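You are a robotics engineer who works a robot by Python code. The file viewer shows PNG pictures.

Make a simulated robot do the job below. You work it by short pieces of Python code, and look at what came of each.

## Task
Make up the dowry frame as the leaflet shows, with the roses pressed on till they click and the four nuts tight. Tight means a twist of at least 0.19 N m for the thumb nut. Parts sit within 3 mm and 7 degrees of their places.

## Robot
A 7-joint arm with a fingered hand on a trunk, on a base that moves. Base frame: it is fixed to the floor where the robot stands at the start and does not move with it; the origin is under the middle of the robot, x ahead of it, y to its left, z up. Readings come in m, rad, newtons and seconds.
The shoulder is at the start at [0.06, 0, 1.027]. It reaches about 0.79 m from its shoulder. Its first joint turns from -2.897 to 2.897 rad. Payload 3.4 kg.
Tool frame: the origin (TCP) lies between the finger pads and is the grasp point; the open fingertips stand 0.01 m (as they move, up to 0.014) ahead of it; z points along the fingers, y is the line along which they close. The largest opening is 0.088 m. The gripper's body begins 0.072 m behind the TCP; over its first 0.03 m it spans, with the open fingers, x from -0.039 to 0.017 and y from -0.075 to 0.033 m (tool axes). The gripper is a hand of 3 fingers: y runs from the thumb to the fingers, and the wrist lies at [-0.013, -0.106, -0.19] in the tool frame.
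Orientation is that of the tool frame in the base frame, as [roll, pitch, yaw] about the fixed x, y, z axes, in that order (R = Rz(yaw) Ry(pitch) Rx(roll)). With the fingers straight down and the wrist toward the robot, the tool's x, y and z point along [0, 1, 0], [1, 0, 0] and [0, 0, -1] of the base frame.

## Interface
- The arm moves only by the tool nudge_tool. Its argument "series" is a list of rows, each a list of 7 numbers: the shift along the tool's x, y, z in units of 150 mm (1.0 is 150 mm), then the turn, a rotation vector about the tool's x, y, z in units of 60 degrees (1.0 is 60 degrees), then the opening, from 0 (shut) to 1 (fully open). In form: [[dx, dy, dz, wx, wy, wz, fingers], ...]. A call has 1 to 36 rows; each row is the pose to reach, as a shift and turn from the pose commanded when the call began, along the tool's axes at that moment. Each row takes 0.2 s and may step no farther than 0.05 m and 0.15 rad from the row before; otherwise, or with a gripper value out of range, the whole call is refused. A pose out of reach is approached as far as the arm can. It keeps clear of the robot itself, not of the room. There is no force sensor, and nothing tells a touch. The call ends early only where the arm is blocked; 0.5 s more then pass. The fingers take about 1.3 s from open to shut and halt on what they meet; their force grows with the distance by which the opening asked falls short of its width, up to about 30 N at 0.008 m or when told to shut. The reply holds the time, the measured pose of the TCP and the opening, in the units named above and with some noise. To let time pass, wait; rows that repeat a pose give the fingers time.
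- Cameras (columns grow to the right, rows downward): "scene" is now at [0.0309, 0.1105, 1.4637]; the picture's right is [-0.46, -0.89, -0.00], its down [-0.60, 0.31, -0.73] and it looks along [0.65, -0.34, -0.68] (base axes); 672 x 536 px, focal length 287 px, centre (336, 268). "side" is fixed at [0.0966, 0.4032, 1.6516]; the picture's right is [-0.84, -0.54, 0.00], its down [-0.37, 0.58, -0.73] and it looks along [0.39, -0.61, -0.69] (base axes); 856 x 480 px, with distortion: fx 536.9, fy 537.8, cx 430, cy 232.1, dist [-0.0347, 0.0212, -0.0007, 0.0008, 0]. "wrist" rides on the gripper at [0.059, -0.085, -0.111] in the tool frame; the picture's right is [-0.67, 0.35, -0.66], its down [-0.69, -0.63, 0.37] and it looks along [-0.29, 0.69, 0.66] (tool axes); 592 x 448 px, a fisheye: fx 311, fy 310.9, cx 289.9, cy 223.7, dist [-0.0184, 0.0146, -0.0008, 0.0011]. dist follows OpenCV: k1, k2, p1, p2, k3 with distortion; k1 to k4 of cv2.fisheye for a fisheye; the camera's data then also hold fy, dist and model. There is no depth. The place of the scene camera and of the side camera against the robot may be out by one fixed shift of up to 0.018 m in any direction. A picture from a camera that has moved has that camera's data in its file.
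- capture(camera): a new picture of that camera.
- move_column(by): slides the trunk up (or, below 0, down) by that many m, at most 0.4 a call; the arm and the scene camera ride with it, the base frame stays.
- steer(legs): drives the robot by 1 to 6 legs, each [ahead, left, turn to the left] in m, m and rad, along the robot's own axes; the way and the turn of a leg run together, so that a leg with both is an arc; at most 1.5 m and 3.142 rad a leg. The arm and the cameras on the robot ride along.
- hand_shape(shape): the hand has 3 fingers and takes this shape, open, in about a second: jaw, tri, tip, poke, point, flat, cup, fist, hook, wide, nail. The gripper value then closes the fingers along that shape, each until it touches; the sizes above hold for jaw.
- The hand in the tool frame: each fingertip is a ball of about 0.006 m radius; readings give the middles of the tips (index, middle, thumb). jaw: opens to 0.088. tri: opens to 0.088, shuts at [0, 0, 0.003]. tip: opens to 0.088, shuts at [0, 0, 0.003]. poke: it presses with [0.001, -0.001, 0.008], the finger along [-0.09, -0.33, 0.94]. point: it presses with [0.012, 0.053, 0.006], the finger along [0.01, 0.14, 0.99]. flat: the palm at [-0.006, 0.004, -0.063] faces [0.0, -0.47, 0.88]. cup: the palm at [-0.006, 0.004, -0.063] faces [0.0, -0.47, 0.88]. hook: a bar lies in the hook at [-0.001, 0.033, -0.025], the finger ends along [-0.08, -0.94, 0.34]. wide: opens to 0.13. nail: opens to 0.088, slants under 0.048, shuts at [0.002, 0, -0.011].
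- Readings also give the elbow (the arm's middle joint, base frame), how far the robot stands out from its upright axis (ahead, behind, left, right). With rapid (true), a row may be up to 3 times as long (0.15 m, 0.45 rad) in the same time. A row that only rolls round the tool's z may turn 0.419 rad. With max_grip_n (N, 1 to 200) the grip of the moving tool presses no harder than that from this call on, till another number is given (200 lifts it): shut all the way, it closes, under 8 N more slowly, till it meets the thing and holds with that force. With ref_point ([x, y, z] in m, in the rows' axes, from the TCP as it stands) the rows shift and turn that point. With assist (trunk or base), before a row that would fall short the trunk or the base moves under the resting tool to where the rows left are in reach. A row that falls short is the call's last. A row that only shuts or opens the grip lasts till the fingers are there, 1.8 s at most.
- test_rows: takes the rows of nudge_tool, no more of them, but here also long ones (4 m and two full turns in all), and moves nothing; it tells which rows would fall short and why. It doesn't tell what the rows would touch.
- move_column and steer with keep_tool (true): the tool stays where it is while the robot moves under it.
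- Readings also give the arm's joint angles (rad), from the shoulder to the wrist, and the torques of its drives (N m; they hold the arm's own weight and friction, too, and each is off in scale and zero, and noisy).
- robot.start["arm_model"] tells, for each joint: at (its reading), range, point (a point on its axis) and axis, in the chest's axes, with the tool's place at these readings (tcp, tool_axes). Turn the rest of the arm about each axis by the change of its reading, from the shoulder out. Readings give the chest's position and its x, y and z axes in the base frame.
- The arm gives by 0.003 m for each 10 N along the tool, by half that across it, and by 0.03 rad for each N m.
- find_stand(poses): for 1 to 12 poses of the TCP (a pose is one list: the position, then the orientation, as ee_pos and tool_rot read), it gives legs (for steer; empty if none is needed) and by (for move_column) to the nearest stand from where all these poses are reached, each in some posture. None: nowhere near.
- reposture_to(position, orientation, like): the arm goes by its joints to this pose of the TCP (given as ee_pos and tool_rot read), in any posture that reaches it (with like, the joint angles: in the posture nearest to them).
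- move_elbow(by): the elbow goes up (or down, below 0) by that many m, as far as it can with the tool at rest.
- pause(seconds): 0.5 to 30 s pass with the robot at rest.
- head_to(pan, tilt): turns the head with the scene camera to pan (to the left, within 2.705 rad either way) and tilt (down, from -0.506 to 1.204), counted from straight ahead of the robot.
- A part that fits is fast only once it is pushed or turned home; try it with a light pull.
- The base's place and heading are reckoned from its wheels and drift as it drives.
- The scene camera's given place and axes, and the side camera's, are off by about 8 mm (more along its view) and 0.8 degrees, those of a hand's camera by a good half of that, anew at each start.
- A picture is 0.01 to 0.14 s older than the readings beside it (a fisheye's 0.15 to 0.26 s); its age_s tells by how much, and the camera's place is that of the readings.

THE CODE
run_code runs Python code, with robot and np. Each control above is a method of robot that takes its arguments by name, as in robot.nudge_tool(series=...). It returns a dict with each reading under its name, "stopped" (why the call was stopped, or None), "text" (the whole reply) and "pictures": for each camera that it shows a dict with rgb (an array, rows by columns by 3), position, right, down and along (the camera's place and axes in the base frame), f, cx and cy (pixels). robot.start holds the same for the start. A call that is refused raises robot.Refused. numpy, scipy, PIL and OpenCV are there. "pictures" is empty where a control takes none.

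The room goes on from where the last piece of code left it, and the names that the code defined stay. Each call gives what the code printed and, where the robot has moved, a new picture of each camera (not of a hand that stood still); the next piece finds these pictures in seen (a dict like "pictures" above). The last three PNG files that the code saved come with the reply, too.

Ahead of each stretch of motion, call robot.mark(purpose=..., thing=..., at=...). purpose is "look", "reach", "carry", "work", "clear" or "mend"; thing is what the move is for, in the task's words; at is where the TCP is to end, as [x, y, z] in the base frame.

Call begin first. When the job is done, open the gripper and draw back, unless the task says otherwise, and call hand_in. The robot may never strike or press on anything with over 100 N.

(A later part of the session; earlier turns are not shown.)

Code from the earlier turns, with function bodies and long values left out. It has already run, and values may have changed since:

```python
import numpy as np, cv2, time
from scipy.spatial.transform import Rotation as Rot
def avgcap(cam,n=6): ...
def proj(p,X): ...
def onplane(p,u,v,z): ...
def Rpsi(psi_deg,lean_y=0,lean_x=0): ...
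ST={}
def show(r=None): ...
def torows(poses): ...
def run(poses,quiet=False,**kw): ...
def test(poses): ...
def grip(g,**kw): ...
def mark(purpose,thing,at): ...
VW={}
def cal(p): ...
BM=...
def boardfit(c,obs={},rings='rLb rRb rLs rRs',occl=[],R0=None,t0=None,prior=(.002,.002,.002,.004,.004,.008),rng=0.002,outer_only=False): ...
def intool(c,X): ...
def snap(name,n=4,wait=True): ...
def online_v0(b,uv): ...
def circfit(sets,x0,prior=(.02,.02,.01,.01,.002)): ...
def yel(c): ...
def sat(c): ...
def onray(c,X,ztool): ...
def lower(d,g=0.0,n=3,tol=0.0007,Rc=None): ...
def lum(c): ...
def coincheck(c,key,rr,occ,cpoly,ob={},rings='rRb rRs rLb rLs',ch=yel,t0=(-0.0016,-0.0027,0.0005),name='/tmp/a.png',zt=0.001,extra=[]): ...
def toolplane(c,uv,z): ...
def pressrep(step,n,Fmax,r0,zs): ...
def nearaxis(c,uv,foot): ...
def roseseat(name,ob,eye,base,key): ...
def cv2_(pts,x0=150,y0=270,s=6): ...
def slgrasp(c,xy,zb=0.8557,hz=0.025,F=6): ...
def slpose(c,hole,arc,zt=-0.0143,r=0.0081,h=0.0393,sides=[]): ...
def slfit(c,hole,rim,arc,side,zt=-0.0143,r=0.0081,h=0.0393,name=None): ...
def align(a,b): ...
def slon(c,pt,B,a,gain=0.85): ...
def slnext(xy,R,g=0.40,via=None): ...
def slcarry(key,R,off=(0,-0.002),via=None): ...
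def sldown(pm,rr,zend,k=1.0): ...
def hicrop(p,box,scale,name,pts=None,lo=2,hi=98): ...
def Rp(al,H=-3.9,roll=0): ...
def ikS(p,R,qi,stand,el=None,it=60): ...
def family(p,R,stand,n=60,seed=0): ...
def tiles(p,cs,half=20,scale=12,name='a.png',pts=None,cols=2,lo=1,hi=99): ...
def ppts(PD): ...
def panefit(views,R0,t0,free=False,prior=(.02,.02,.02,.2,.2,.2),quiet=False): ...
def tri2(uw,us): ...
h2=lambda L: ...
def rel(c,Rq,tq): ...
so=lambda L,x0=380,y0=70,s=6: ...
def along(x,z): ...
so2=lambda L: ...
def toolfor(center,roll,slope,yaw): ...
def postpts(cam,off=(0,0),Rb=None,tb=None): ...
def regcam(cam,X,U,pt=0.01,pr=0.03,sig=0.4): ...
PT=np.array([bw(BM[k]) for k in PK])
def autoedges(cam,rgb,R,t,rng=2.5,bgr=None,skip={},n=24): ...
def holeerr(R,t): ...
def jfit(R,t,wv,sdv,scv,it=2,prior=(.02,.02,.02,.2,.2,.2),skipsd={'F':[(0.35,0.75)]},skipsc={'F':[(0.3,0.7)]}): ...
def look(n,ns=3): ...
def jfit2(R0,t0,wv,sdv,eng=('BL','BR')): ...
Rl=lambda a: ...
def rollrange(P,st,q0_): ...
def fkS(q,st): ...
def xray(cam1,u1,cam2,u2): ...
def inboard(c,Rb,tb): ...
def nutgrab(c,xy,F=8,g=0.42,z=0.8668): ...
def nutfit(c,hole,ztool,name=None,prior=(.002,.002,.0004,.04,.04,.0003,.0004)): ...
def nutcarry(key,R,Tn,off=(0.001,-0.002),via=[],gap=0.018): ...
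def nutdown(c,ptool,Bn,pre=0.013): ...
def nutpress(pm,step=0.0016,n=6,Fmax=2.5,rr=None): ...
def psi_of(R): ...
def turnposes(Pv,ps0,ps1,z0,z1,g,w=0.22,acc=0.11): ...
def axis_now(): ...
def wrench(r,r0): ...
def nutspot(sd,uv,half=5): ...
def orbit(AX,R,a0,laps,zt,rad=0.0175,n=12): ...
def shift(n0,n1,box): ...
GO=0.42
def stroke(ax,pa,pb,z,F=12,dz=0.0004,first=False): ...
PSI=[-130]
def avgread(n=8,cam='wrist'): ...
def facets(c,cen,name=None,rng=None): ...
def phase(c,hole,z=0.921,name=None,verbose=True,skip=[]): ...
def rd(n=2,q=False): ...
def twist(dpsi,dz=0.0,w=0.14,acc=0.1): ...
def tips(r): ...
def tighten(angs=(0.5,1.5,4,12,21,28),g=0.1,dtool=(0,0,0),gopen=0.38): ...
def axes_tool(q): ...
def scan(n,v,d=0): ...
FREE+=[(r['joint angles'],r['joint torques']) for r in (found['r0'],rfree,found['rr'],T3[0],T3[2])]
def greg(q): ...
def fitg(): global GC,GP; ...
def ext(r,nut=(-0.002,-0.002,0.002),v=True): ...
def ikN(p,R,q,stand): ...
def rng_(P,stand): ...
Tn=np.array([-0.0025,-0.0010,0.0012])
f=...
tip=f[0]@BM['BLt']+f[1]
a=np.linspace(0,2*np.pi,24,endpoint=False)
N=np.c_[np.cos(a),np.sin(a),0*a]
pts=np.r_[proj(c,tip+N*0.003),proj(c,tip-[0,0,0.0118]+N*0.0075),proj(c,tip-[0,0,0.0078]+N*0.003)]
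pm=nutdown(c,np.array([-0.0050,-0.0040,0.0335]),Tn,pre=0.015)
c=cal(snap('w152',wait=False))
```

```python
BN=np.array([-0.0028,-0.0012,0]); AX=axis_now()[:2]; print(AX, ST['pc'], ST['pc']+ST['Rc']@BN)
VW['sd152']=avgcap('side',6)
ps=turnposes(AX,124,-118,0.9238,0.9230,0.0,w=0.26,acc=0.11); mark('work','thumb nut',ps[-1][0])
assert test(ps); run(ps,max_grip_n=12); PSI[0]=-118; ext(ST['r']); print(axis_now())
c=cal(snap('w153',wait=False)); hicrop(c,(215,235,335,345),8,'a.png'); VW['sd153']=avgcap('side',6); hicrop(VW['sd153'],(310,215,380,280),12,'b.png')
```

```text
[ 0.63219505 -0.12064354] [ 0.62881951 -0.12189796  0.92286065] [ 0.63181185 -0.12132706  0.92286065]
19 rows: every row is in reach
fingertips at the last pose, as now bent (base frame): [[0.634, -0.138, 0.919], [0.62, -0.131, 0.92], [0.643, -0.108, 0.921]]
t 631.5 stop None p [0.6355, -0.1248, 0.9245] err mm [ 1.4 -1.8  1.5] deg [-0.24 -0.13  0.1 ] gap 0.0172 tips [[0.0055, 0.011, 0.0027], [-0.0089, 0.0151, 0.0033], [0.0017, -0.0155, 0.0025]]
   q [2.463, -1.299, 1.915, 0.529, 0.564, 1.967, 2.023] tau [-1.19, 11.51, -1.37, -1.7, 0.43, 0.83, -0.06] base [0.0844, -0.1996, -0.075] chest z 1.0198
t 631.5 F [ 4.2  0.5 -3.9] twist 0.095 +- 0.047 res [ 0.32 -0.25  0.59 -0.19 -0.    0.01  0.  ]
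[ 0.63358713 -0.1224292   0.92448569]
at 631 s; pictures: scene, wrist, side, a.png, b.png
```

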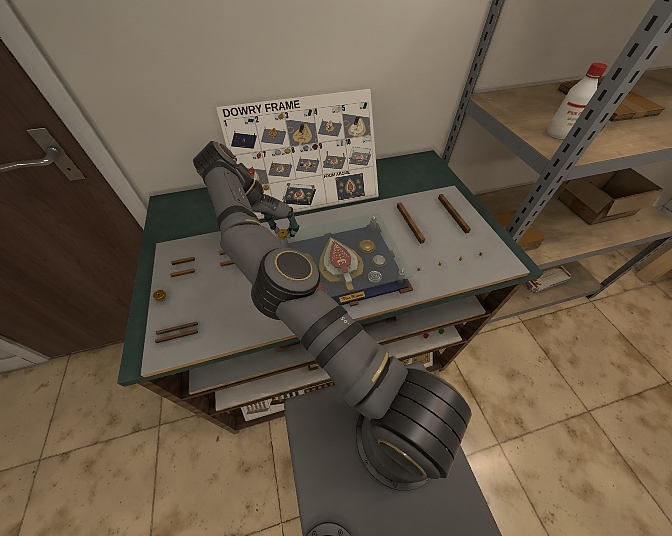

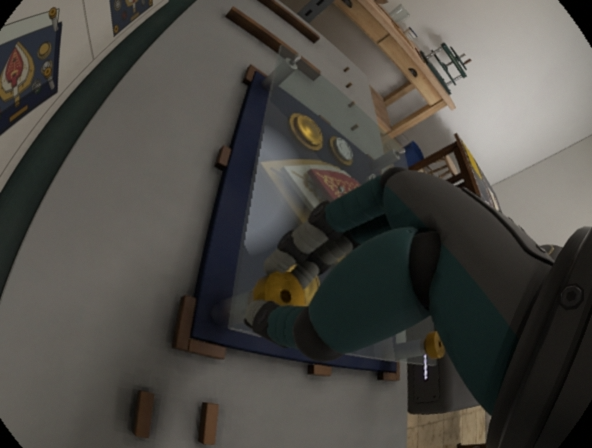

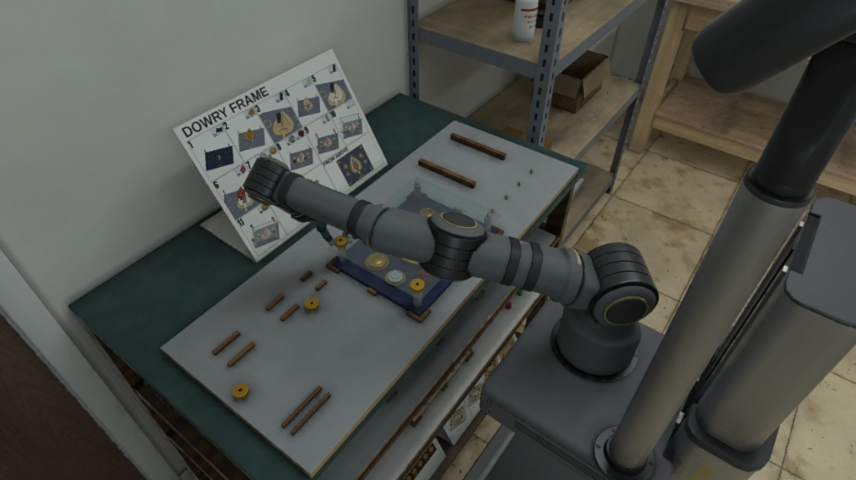

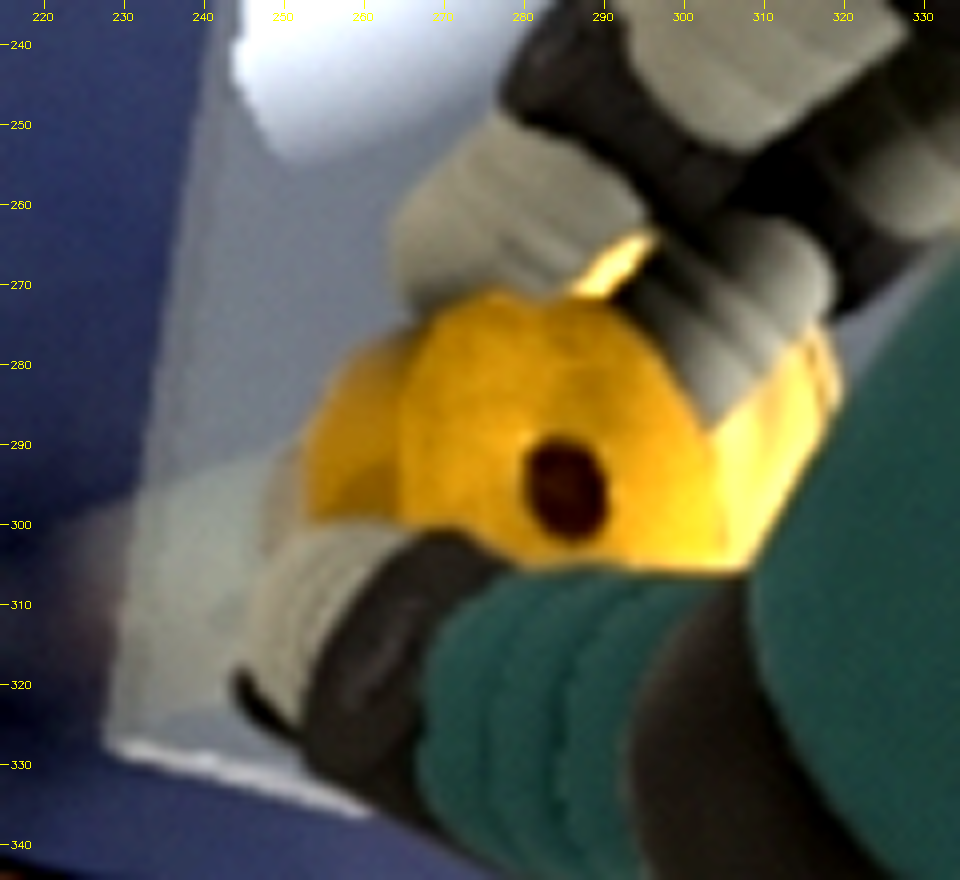

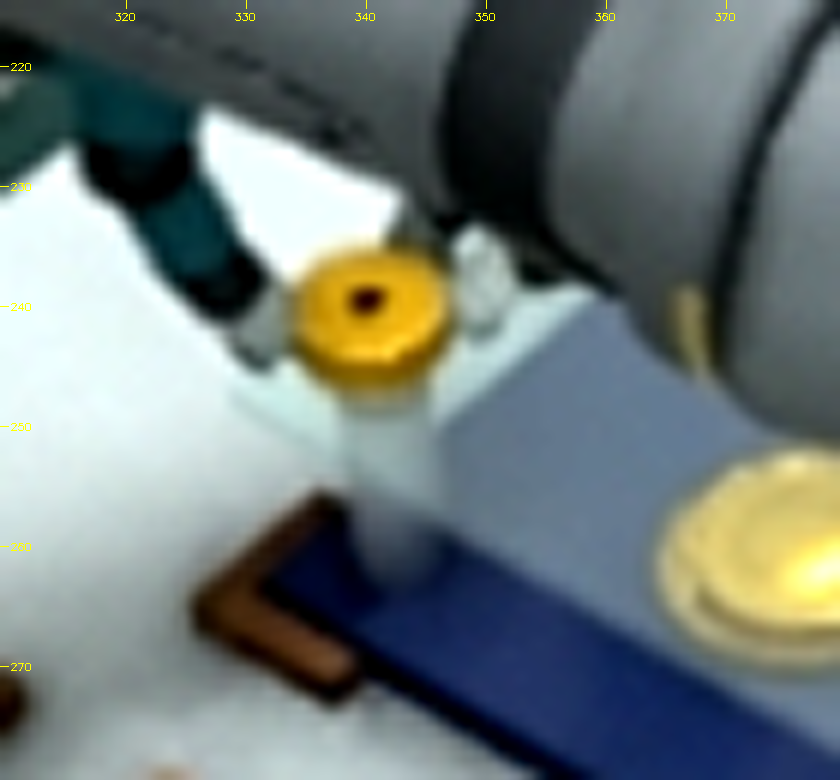

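```python
def cycle(ax,pa,pb,z,F=12,dz=0.0006,go_=0.40,thing='thumb nut'):
    ps=[(ST['pc'].copy(),ST['Rc'].copy(),go_)]
    wb=turnposes(ax,PSI[0],pa,ST['pc'][2],z,go_,w=0.38,acc=0.16); ps+=wb; ps.append((wb[-1][0],wb[-1][1],0.0))
    ps+=turnposes(ax,pa,pb,z,z-dz,0.0,w=0.35,acc=0.15); assert len(ps)<=36,len(ps)
    t=robot.test_rows(series=torows(ps))['text']; assert t.startswith('every row'),t
    mark('work',thing,ps[-1][0]); r=run(ps,quiet=True,max_grip_n=F); assert not r['stopped']; PSI[0]=pb
    print(len(ps),'rows; gap',r['finger_gap'],'tips',tips(r),'err tool',np.round(ST['Rc'].T@(ST['p']-ST['pc'])*1e3,1),'z',r['ee_pos'][2]); ext(r); return r
AX=np.array([0.6320,-0.1210]); BN=np.array([-0.0012,-0.0015,0]); BX=[(335,235,346,247),(324,255,341,274),(365,254,378,268)]
for k,z in ((154,0.9228),(155,0.9221)):
    cycle(AX,124,-118,z); VW['sd%d'%k]=avgcap('side',5); c=cal(snap('w%d'%k,n=3,wait=False))
    print([np.round(shift('sd153','sd%d'%k,b),2) for b in BX])
hicrop(VW['w154'],(215,235,335,345),8,'a.png'); hicrop(VW['w155'],(215,235,335,345),8,'b.png')
```

```text
29 rows; gap 0.018 tips [[5.0, 13.0, 3.1], [-9.4, 14.0, 3.1], [-0.7, -17.5, 2.2]] err tool [ 0.8 -0.4  0.2] z 0.922
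t 640.2 F [-1.2  1.   0.1] twist -0.014 +- 0.047 res [ 0.36  0.04  0.54 -0.15  0.01  0.01 -0.  ]
[array([0.08, 0.13]), array([0.03, 0.07]), array([-0.04,  0.09])]
29 rows; gap 0.0164 tips [[5.3, 13.8, 3.8], [-10.0, 13.1, 4.1], [-1.1, -16.8, 2.3]] err tool [-0.1  0.2 -0.4] z 0.9219
t 648.9 F [-5.7  2.1  0. ] twist 0.065 +- 0.047 res [ 0.23 -0.29  0.44 -0.18 -0.02  0.01  0.  ]
[array([0.11, 0.43]), array([0.03, 0.06]), array([-0.02,  0.13])]
at 649 s; pictures: scene, wrist, side, a.png, b.png
```

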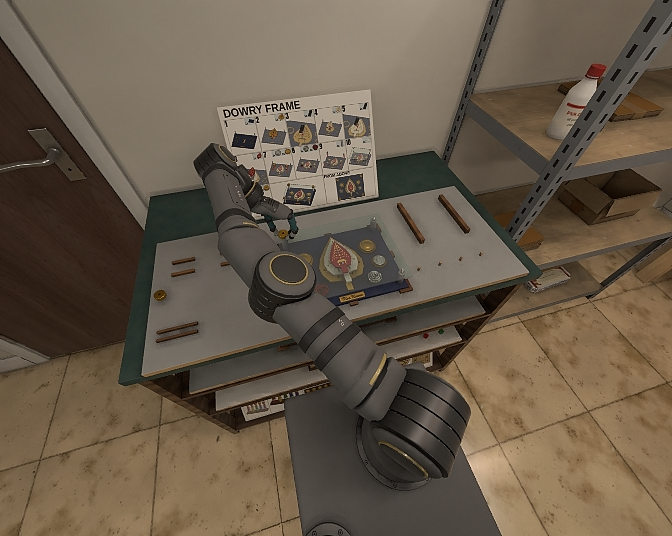

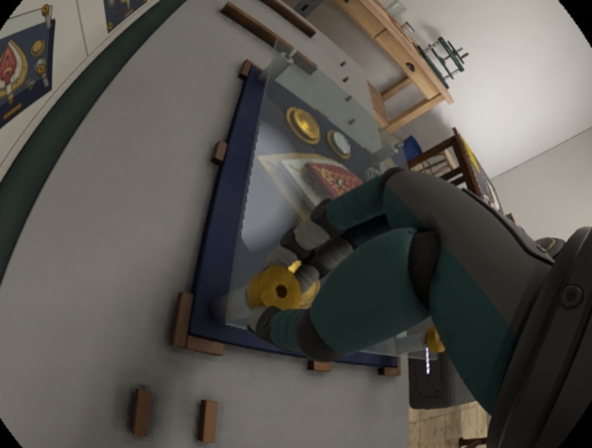

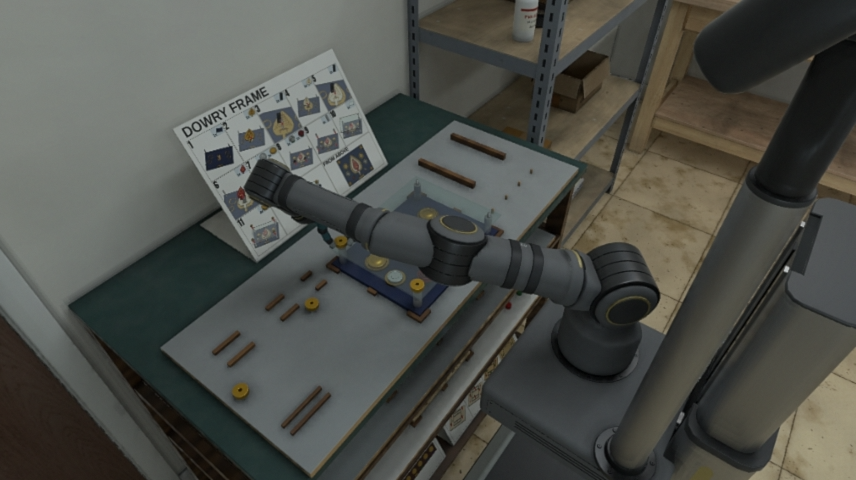

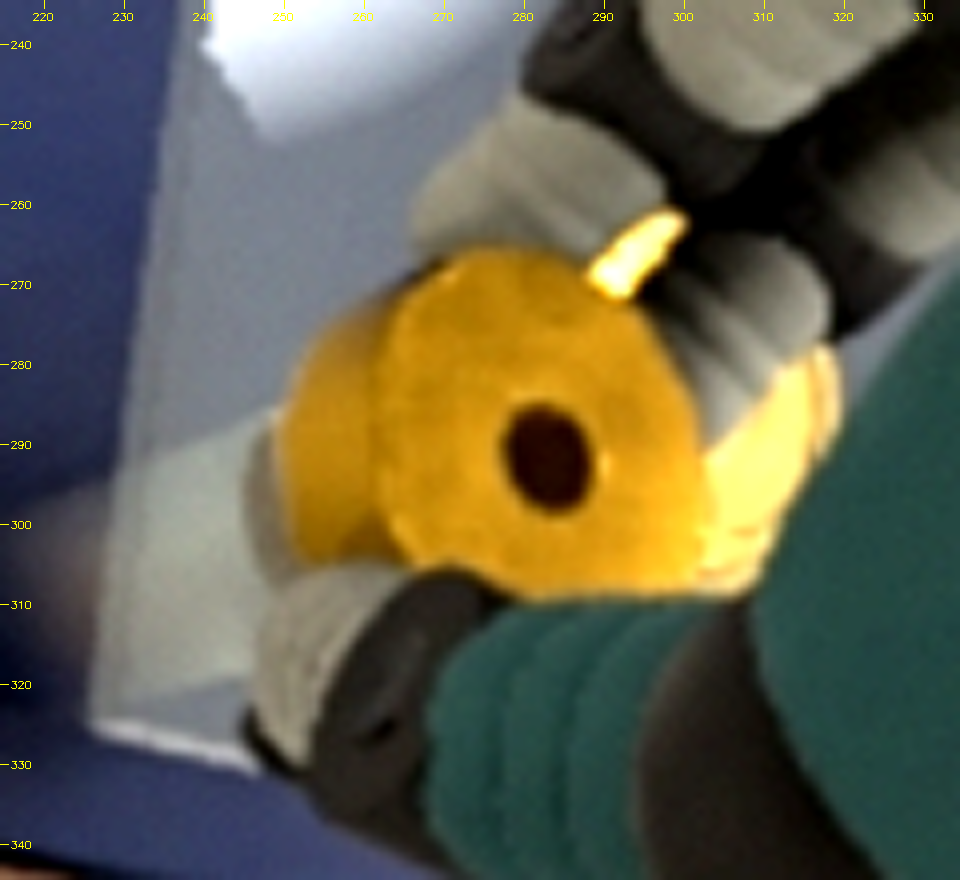

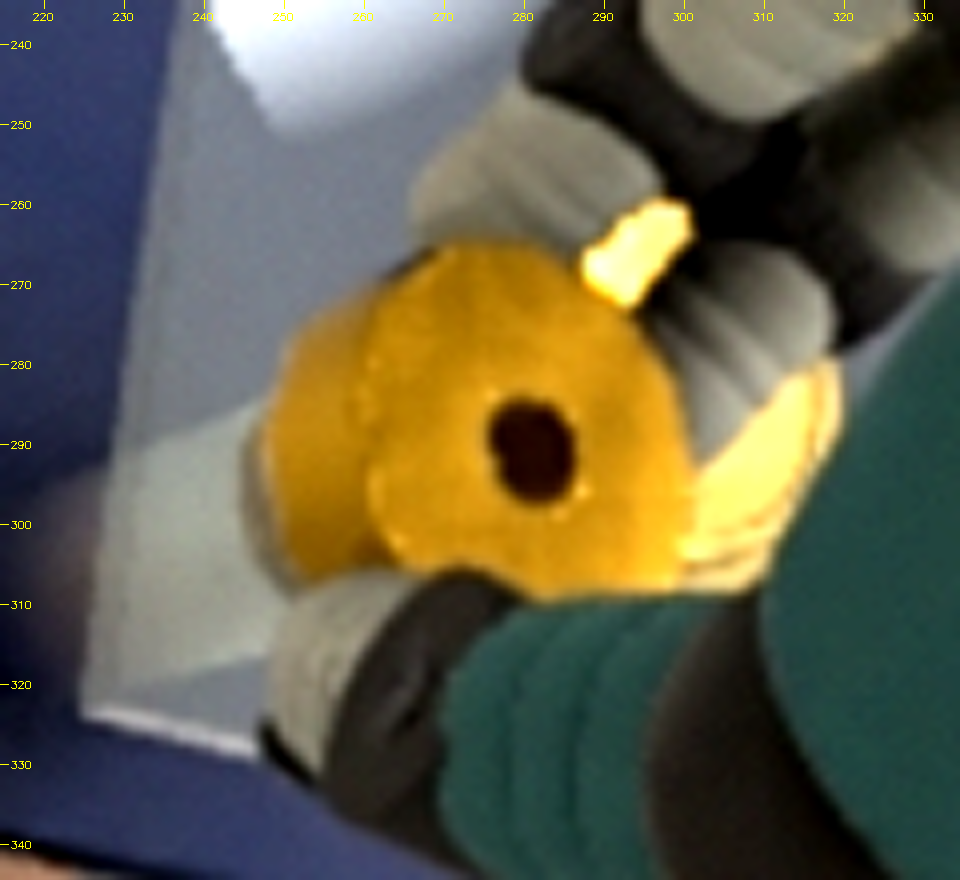

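```python
BN=np.array([-0.0018,-0.0016,0]); RS={}
for k,z in ((156,0.9216),(157,0.9209),(158,0.9202)):
    RS[k]=cycle(AX,124,-118,z); VW['sd%d'%k]=avgcap('side',5); c=cal(snap('w%d'%k,n=3,wait=False))
    print([np.round(shift('sd153','sd%d'%k,b),2) for b in BX],RS[k]['joint torques'])
    if RS[k]['fingertips'][2][0]<-0.003 or RS[k]['fingertips'][2][1]>-0.012: break
for k,n in zip((156,157,158),'abc'):
    if 'w%d'%k in VW: hicrop(VW['w%d'%k],(215,235,335,345),8,n+'.png')
```

```text
29 rows; gap 0.0147 tips [[4.3, 12.8, 3.5], [-9.9, 14.2, 3.6], [-1.4, -17.3, 2.5]] err tool [ 0.8 -0.7 -0.2] z 0.9212
t 657.6 F [-0.  -0.9  0.4] twist 0.088 +- 0.047 res [ 0.33 -0.29  0.52 -0.22 -0.01  0.01  0.  ]
[array([0.2 , 0.65]), array([0.02, 0.04]), array([-0.05,  0.06])] [0.63, 13.4, -3.41, -1.52, -0.62, 0.3, 0.11]
29 rows; gap 0.0152 tips [[3.5, 13.7, 4.1], [-9.9, 12.8, 3.8], [-1.4, -17.3, 2.5]] err tool [ 0.2  0.2 -1. ] z 0.9213
t 666.4 F [-5.9  3.   0.6] twist 0.086 +- 0.047 res [ 0.3  -0.32  0.46 -0.22 -0.01  0.01  0.  ]
[array([0.27, 0.85]), array([0.03, 0.05]), array([0.01, 0.19])] [0.86, 14.04, -3.99, -2.26, -0.58, -1.19, 0.27]
29 rows; gap 0.0181 tips [[5.2, 13.7, 2.5], [-9.6, 14.4, 3.7], [-0.2, -17.2, 2.3]] err tool [1.5 1.3 0.2] z 0.9194
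t 675.5 F [-3.8  1.7 -0.8] twist 0.008 +- 0.047 res [-0.2   0.27  0.07  0.14 -0.01 -0.01  0.  ]
[array([0.22, 1.07]), array([0.02, 0.03]), array([-0.04,  0.01])] [0.14, 13.85, -3.88, -1.74, -0.45, -0.78, 0.14]
at 675 s; pictures: scene, wrist, side, a.png, b.png, c.png
```

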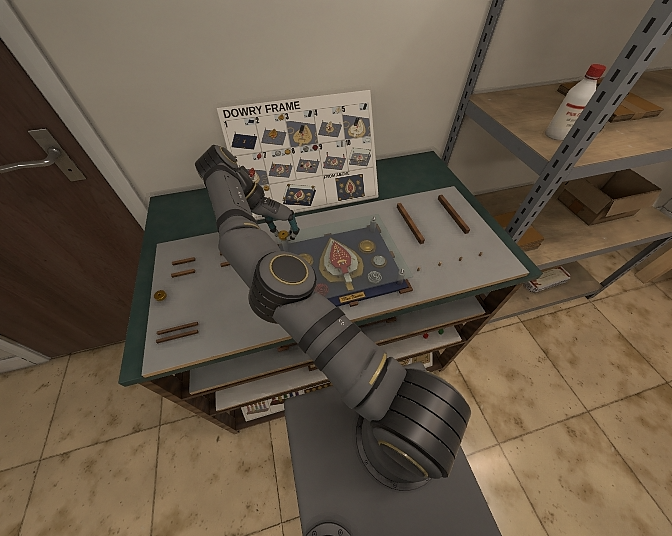

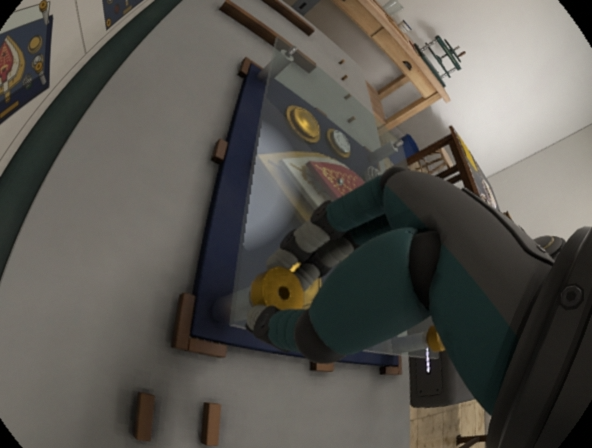

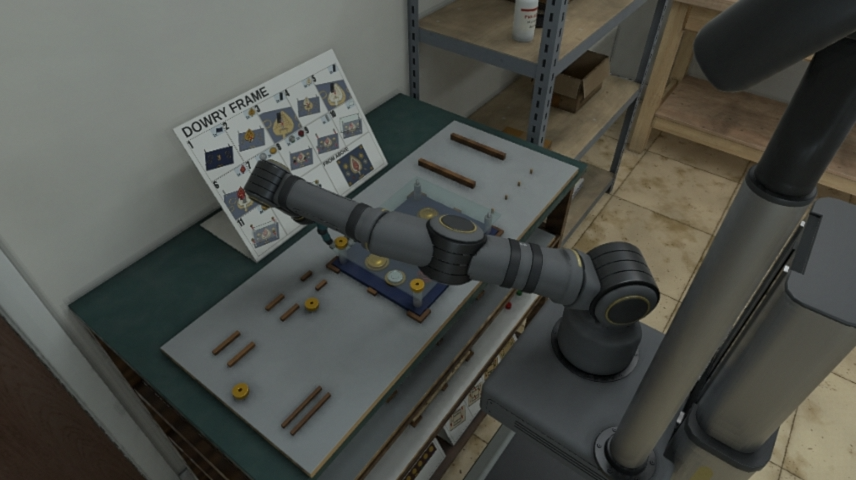

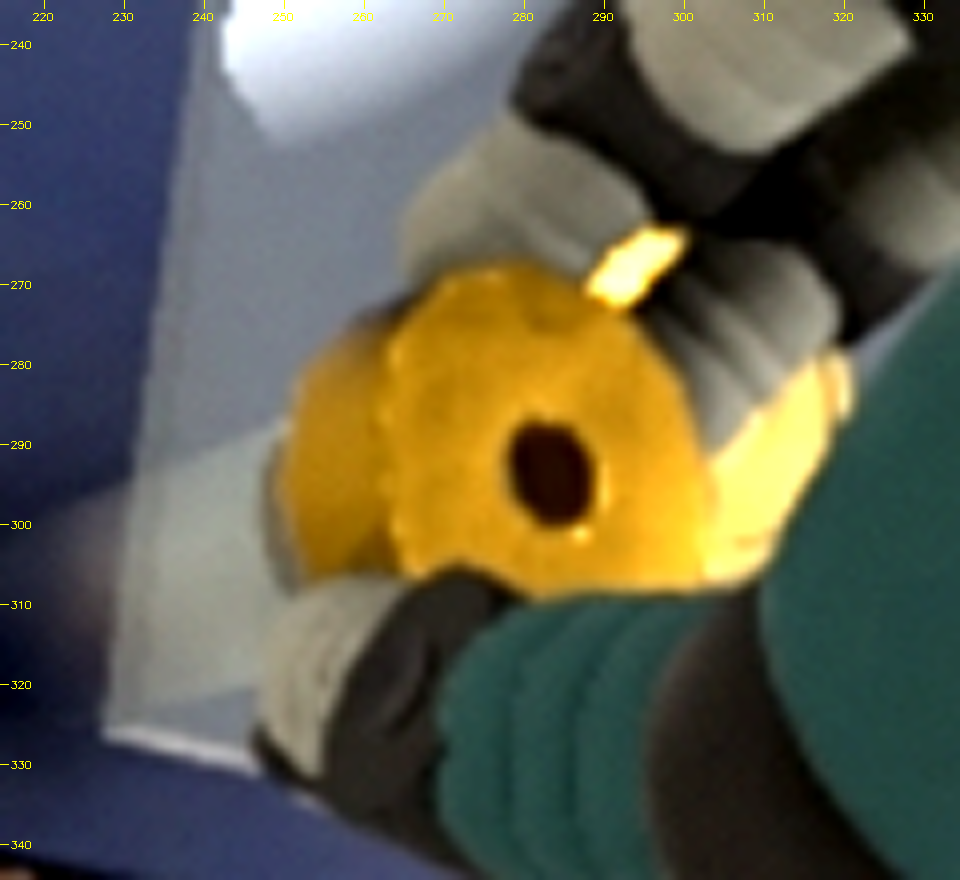

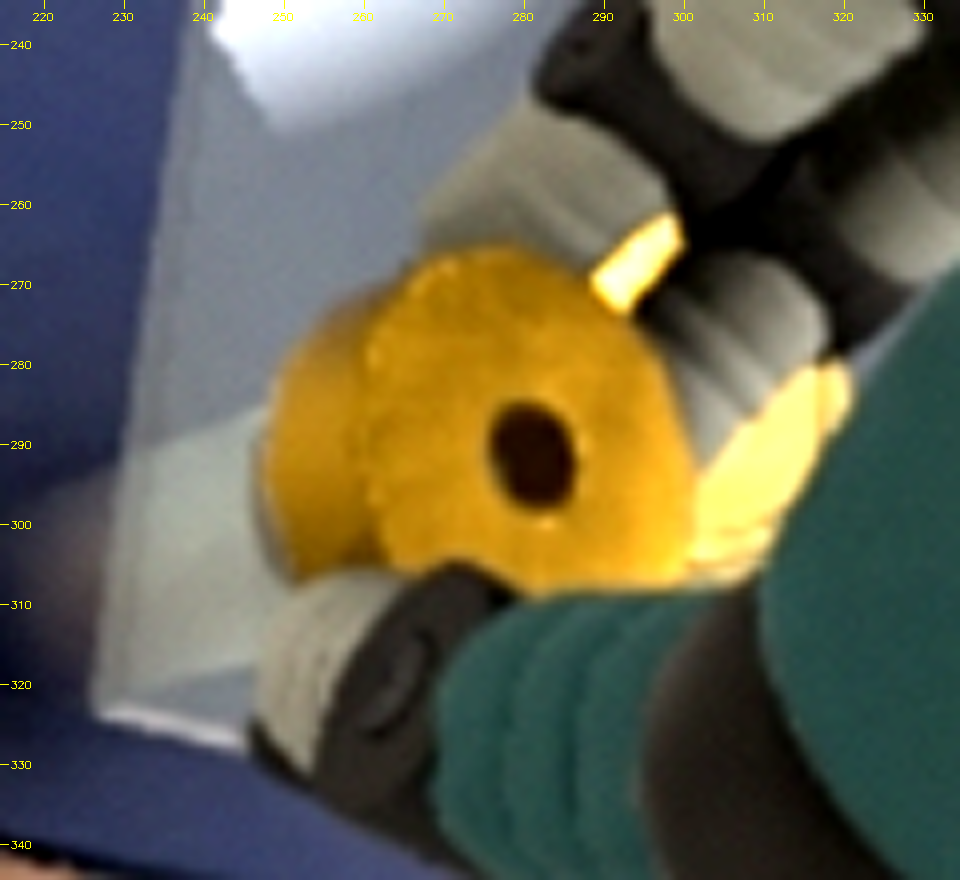

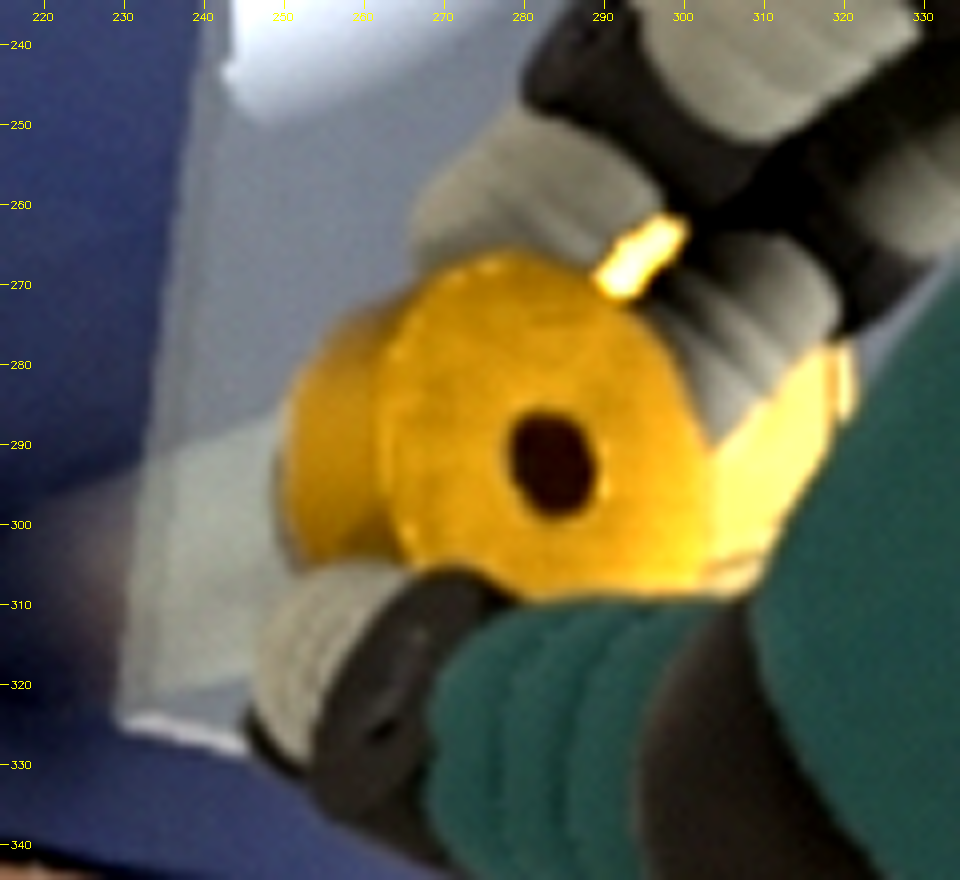

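```python
def cycle(ax,pa,pb,z,F=12,dz=0.0006,go_=0.40,g=0.12):
    ps=[(ST['pc'].copy(),ST['Rc'].copy(),go_)]
    wb=turnposes(ax,PSI[0],pa,ST['pc'][2],z,go_,w=0.38,acc=0.16); ps+=wb; ps.append((wb[-1][0],wb[-1][1],g))
    ps+=turnposes(ax,pa,pb,z,z-dz,g,w=0.35,acc=0.15); assert len(ps)<=36,len(ps)
    t=robot.test_rows(series=torows(ps))['text']; assert t.startswith('every row'),t
    mark('work','thumb nut',ps[-1][0]); r=run(ps,quiet=True,max_grip_n=F); assert not r['stopped']; PSI[0]=pb
    print(len(ps),'rows; gap',r['finger_gap'],'tips',tips(r),'err tool',np.round(ST['Rc'].T@(ST['p']-ST['pc'])*1e3,1),'z',r['ee_pos'][2]); ext(r); return r
BN=np.array([-0.0023,-0.0016,0]); fitg()
RS[159]=cycle(AX,124,-62,0.9198,dz=0.0003); print(RS[159]['joint angles'],RS[159]['joint torques'])
c=cal(snap('w159',n=3,wait=False)); hicrop(c,(215,235,335,345),8,'a.png')
```

```text
rms [0.175 0.145 0.129 0.211 0.049 0.05  0.021]
27 rows; gap 0.0132 tips [[5.2, 4.8, 0.7], [-9.6, 14.4, 3.7], [6.1, -7.0, 0.0]] err tool [6.5 0.7 0.3] z 0.9192
t 683.3 F [15.1  1.   1.2] twist 0.111 +- 0.046 res [-0.05  0.16 -0.15  0.11  0.03 -0.01 -0.  ]
[1.88, -1.239, 1.634, 1.443, 0.721, 1.131, 0.963] [1.81, 9.47, -6.34, 3.12, -2.1, 2.42, -0.37]
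at 683 s; pictures: scene, wrist, side, a.png
```

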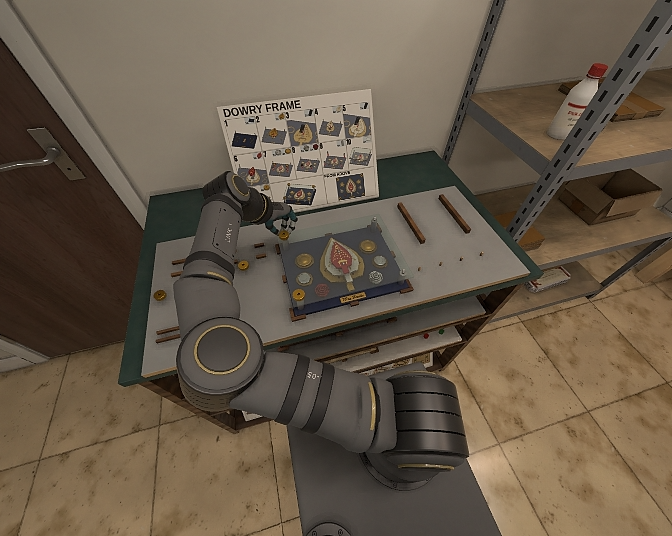

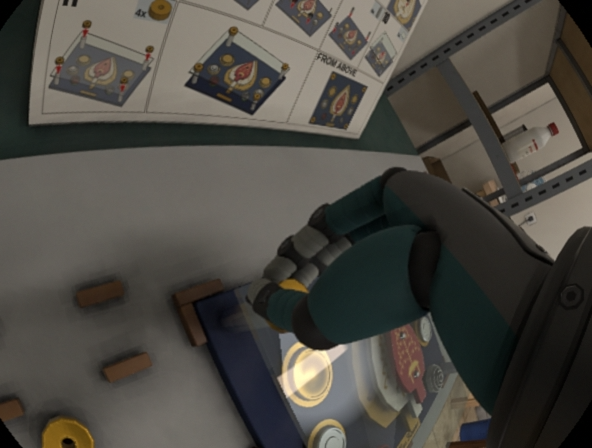

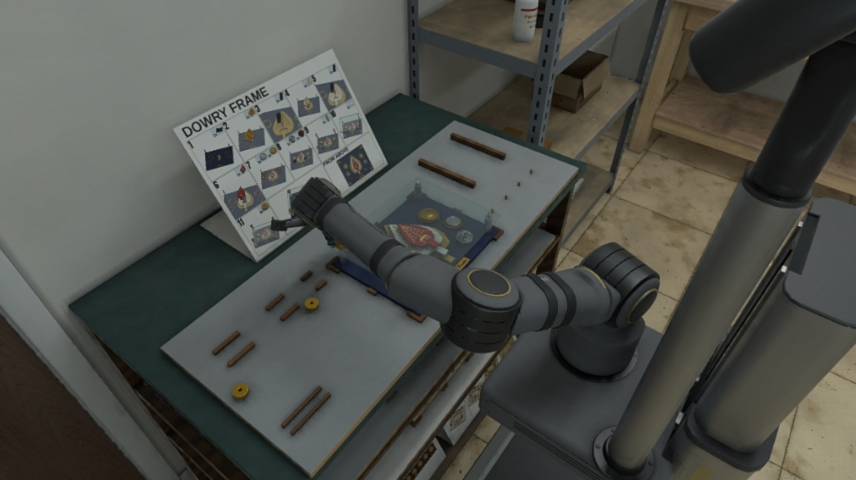

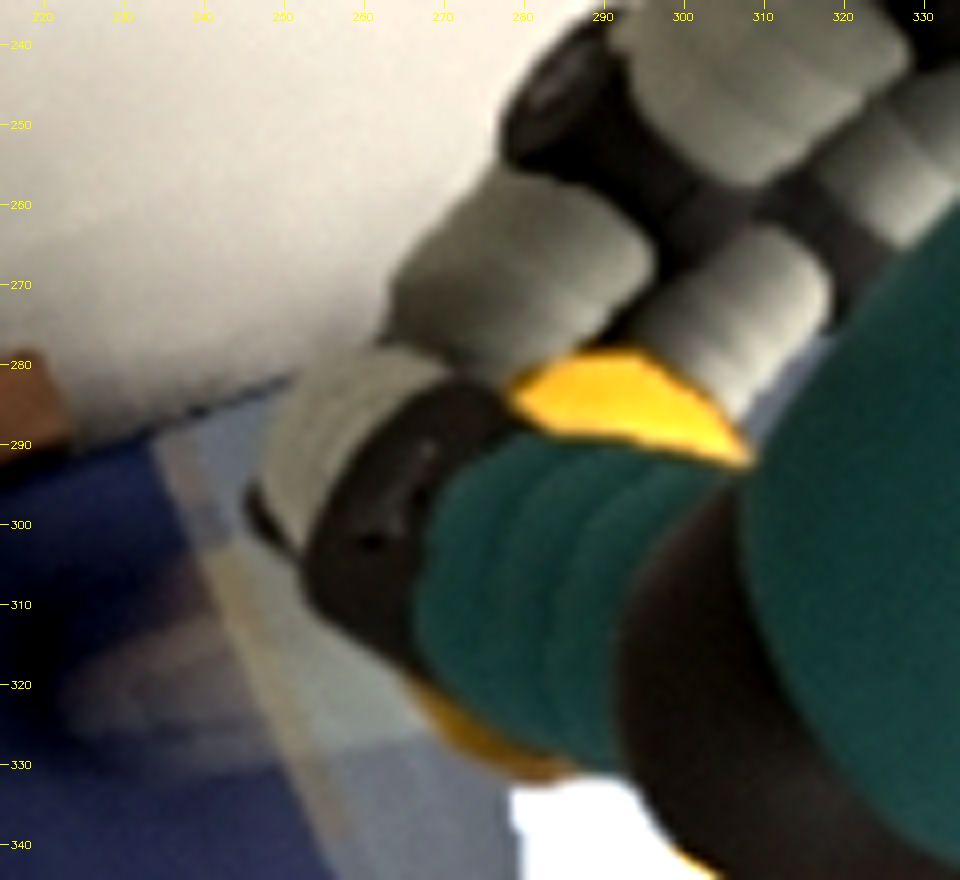

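```python
mark('work','thumb nut',ST['pc']); grip(0.40,quiet=True); c=cal(snap('w160')); show(); ext(ST['r']); FREE.append((ST['r']['joint angles'],ST['r']['joint torques']))
VW['sd160']=avgcap('side',5)
for b in [(405,304,428,320),(228,380,245,396),(300,295,318,310),(450,132,470,146)]: print(b,np.round(shift('sd148','sd160',b),2))
hicrop(c,(215,235,335,345),8,'a.png')
```

```text
t 685.2 stop None p [0.6359, -0.1219, 0.9183] err mm [ 1.1 -0.6 -1.2] deg [-0.05 -0.22 -0.33] gap 0.0349 tips [[0.0048, 0.0236, 0.0039], [-0.0088, 0.0245, 0.0031], [0.0, -0.0252, 0.0031]]
   q [1.873, -1.237, 1.632, 1.456, 0.719, 1.133, 0.956] tau [-0.15, 10.07, -6.34, -1.55, -0.34, -0.33, 0.02] base [0.0844, -0.1996, -0.077] chest z 1.0203
t 685.2 F [ 0.1 -0.1  0.2] twist -0.011 +- 0.046 res [-0.04 -0.06 -0.1   0.04  0.01 -0.   -0.  ]
(405, 304, 428, 320) [0.22 0.05]
(228, 380, 245, 396) [-0.1  -0.04]
(300, 295, 318, 310) [-0.25  0.17]
(450, 132, 470, 146) [-0.02  0.01]
at 685 s; pictures: scene, wrist, side, a.png
```

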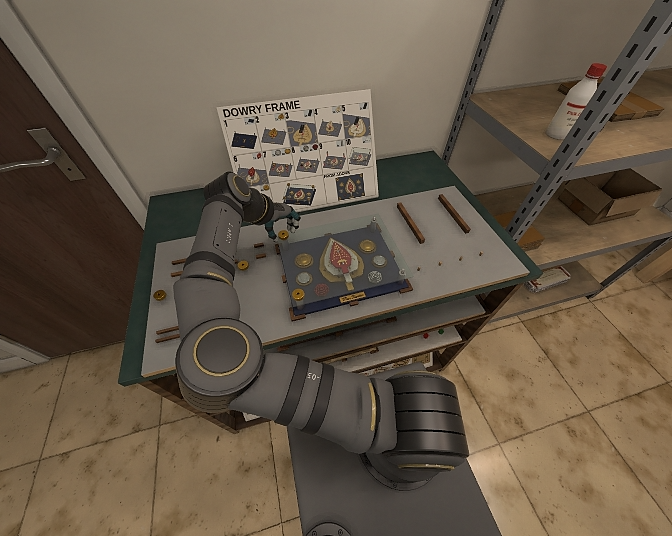

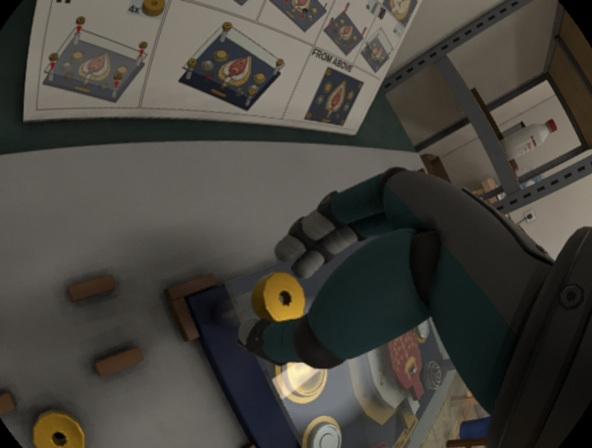

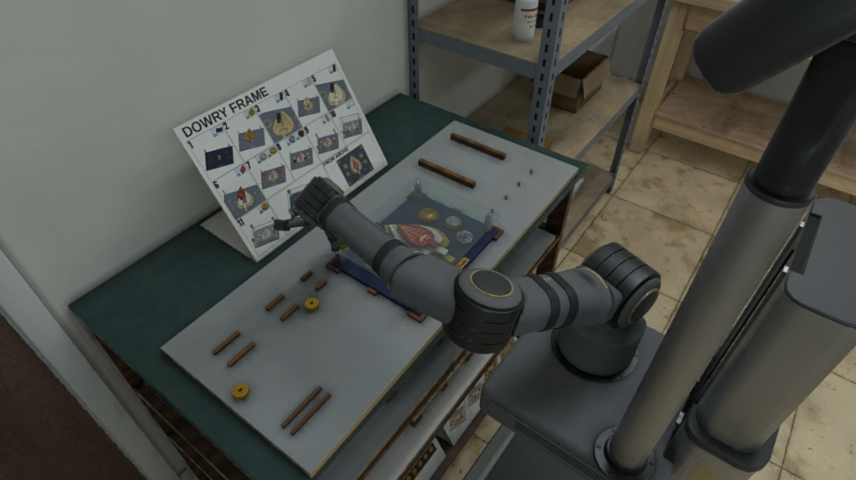

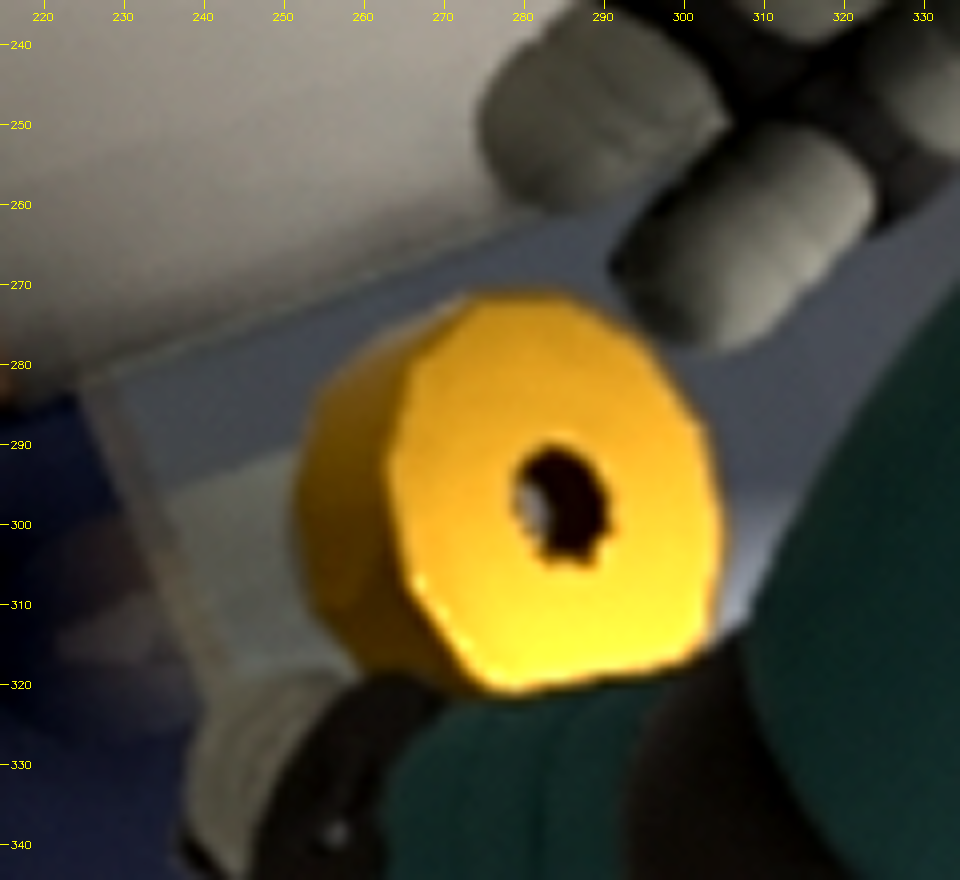

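```python
ph0=phase(c,(284.8,297.5)); P=onplane(c,284.8,297.5,0.921); print(np.round(P,4),np.round(intool(c,P)*1e3,1), np.round(c['tp']-ST['p'],4))
def tighten(ax,z,angs=(2,4,6.5,10,22,36,48,54),gs=(0.36,0.1),bn=(-0.0008,-0.0018,0),gopen=0.40):
    r0=ST['r']; ps=[]; bn=np.array(bn)
    for i,a in enumerate(angs):
        R=Rpsi(PSI[0]-a); ps.append((np.r_[ax[:2],z]-R@bn,R,gs[min(i,len(gs)-1)]))
    t=robot.test_rows(series=torows(ps))['text']; assert t.startswith('every row'),t
    g=gs[-1]; mark('work','thumb nut',ps[-1][0])
    r1=run(ps,quiet=True,max_grip_n=200); PSI[0]-=angs[-1]; e1=ST['p']-ST['pc']; dr=np.degrees(Rot.from_matrix(ST['R']@ST['Rc'].T).as_rotvec())
    off=r1['fingertips'][2][1]>-0.002
    if off:
        p0=ST['pc'].copy(); R=ST['Rc']; u=R@[0.6,0.8,0]; mark('mend','thumb nut',p0+[0,0,0.017])
        r2=run([(p0+u*0.007,R,g),(p0+u*0.011+[0,0,0.005],R,g),(p0+u*0.011+[0,0,0.014],R,g),(p0+u*0.005+[0,0,0.018],R,0.25),(p0+[0,0,0.017],R,GO)],quiet=True)
    else: r2=grip(gopen,quiet=True)
    print('SLIPPED' if off else 'held','t',r0['t'],r1['t'],r2['t'],'gap',r1['finger_gap'],'tips',tips(r1),'err tool',np.round(ST['Rc'].T@e1*1e3,1),'deg',np.round(dr,2),'z',r1['ee_pos'][2])
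    print(' tau1',r1['joint torques'],'\n tau2',r2['joint torques'])
    return r0,r1,r2
def after(T,name):
    c=cal(snap(name)); FREE.append((T[2]['joint angles'],T[2]['joint torques'])); FREE.append((ST['r']['joint angles'],ST['r']['joint torques'])); fitg()
    e=T[1]; R=Rot.from_euler('xyz',e['tool_rot']).as_matrix(); nu=R.T@(np.r_[AX,0.917]-np.array(e['ee_pos'])); print('nut in tool',np.round(nu*1e3,1)); ext(e,nu); ext(T[2]); ext(ST['r']); hicrop(c,(215,235,335,345),8,'a.png'); return c
AX=(P+ST['p']-c['tp'])[:2]; print(AX)
T4=tighten(AX,0.9195); c=after(T4,'w161')
```

```text
corner at 26.5 n 88 cost 0.362 0.995 r [12.82  0.08 -0.19]
[ 0.63   -0.1217  0.921 ] [-4.7 -2.6 -1.5] [-0.0005  0.      0.0012]
[ 0.63056197 -0.12176088]
held t 685.2 687.4 689.0 gap 0.0157 tips [[10.2, 8.9, 1.0], [-10.0, 14.8, 1.7], [-7.4, -13.4, 0.9]] err tool [ 2.6 -2.3  1.2] deg [-0.21 -0.22  0.04] z 0.9183
 tau1 [2.66, 12.92, -4.52, 0.1, -1.65, 2.0, 0.18] 
 tau2 [-0.1, 13.08, -3.6, -1.81, -0.45, 0.15, 0.03]
rms [0.16  0.136 0.134 0.195 0.045 0.046 0.019]
nut in tool [-3.4  0.5  1.3]
t 687.4 F [ 4.6 -8.3  2.2] twist 0.271 +- 0.046 res [ 0.51 -0.27  0.32 -0.33 -0.01  0.03  0.  ]
t 689.0 F [ 0.  -0.1 -0.2] twist -0.002 +- 0.046 res [ 0.03 -0.03  0.13 -0.04 -0.01  0.    0.  ]
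t 689.5 F [ 0.1 -0.1 -0.1] twist -0.001 +- 0.046 res [-0.01  0.01  0.1  -0.01 -0.01 -0.    0.  ]
at 690 s; pictures: scene, wrist, side, a.png
```

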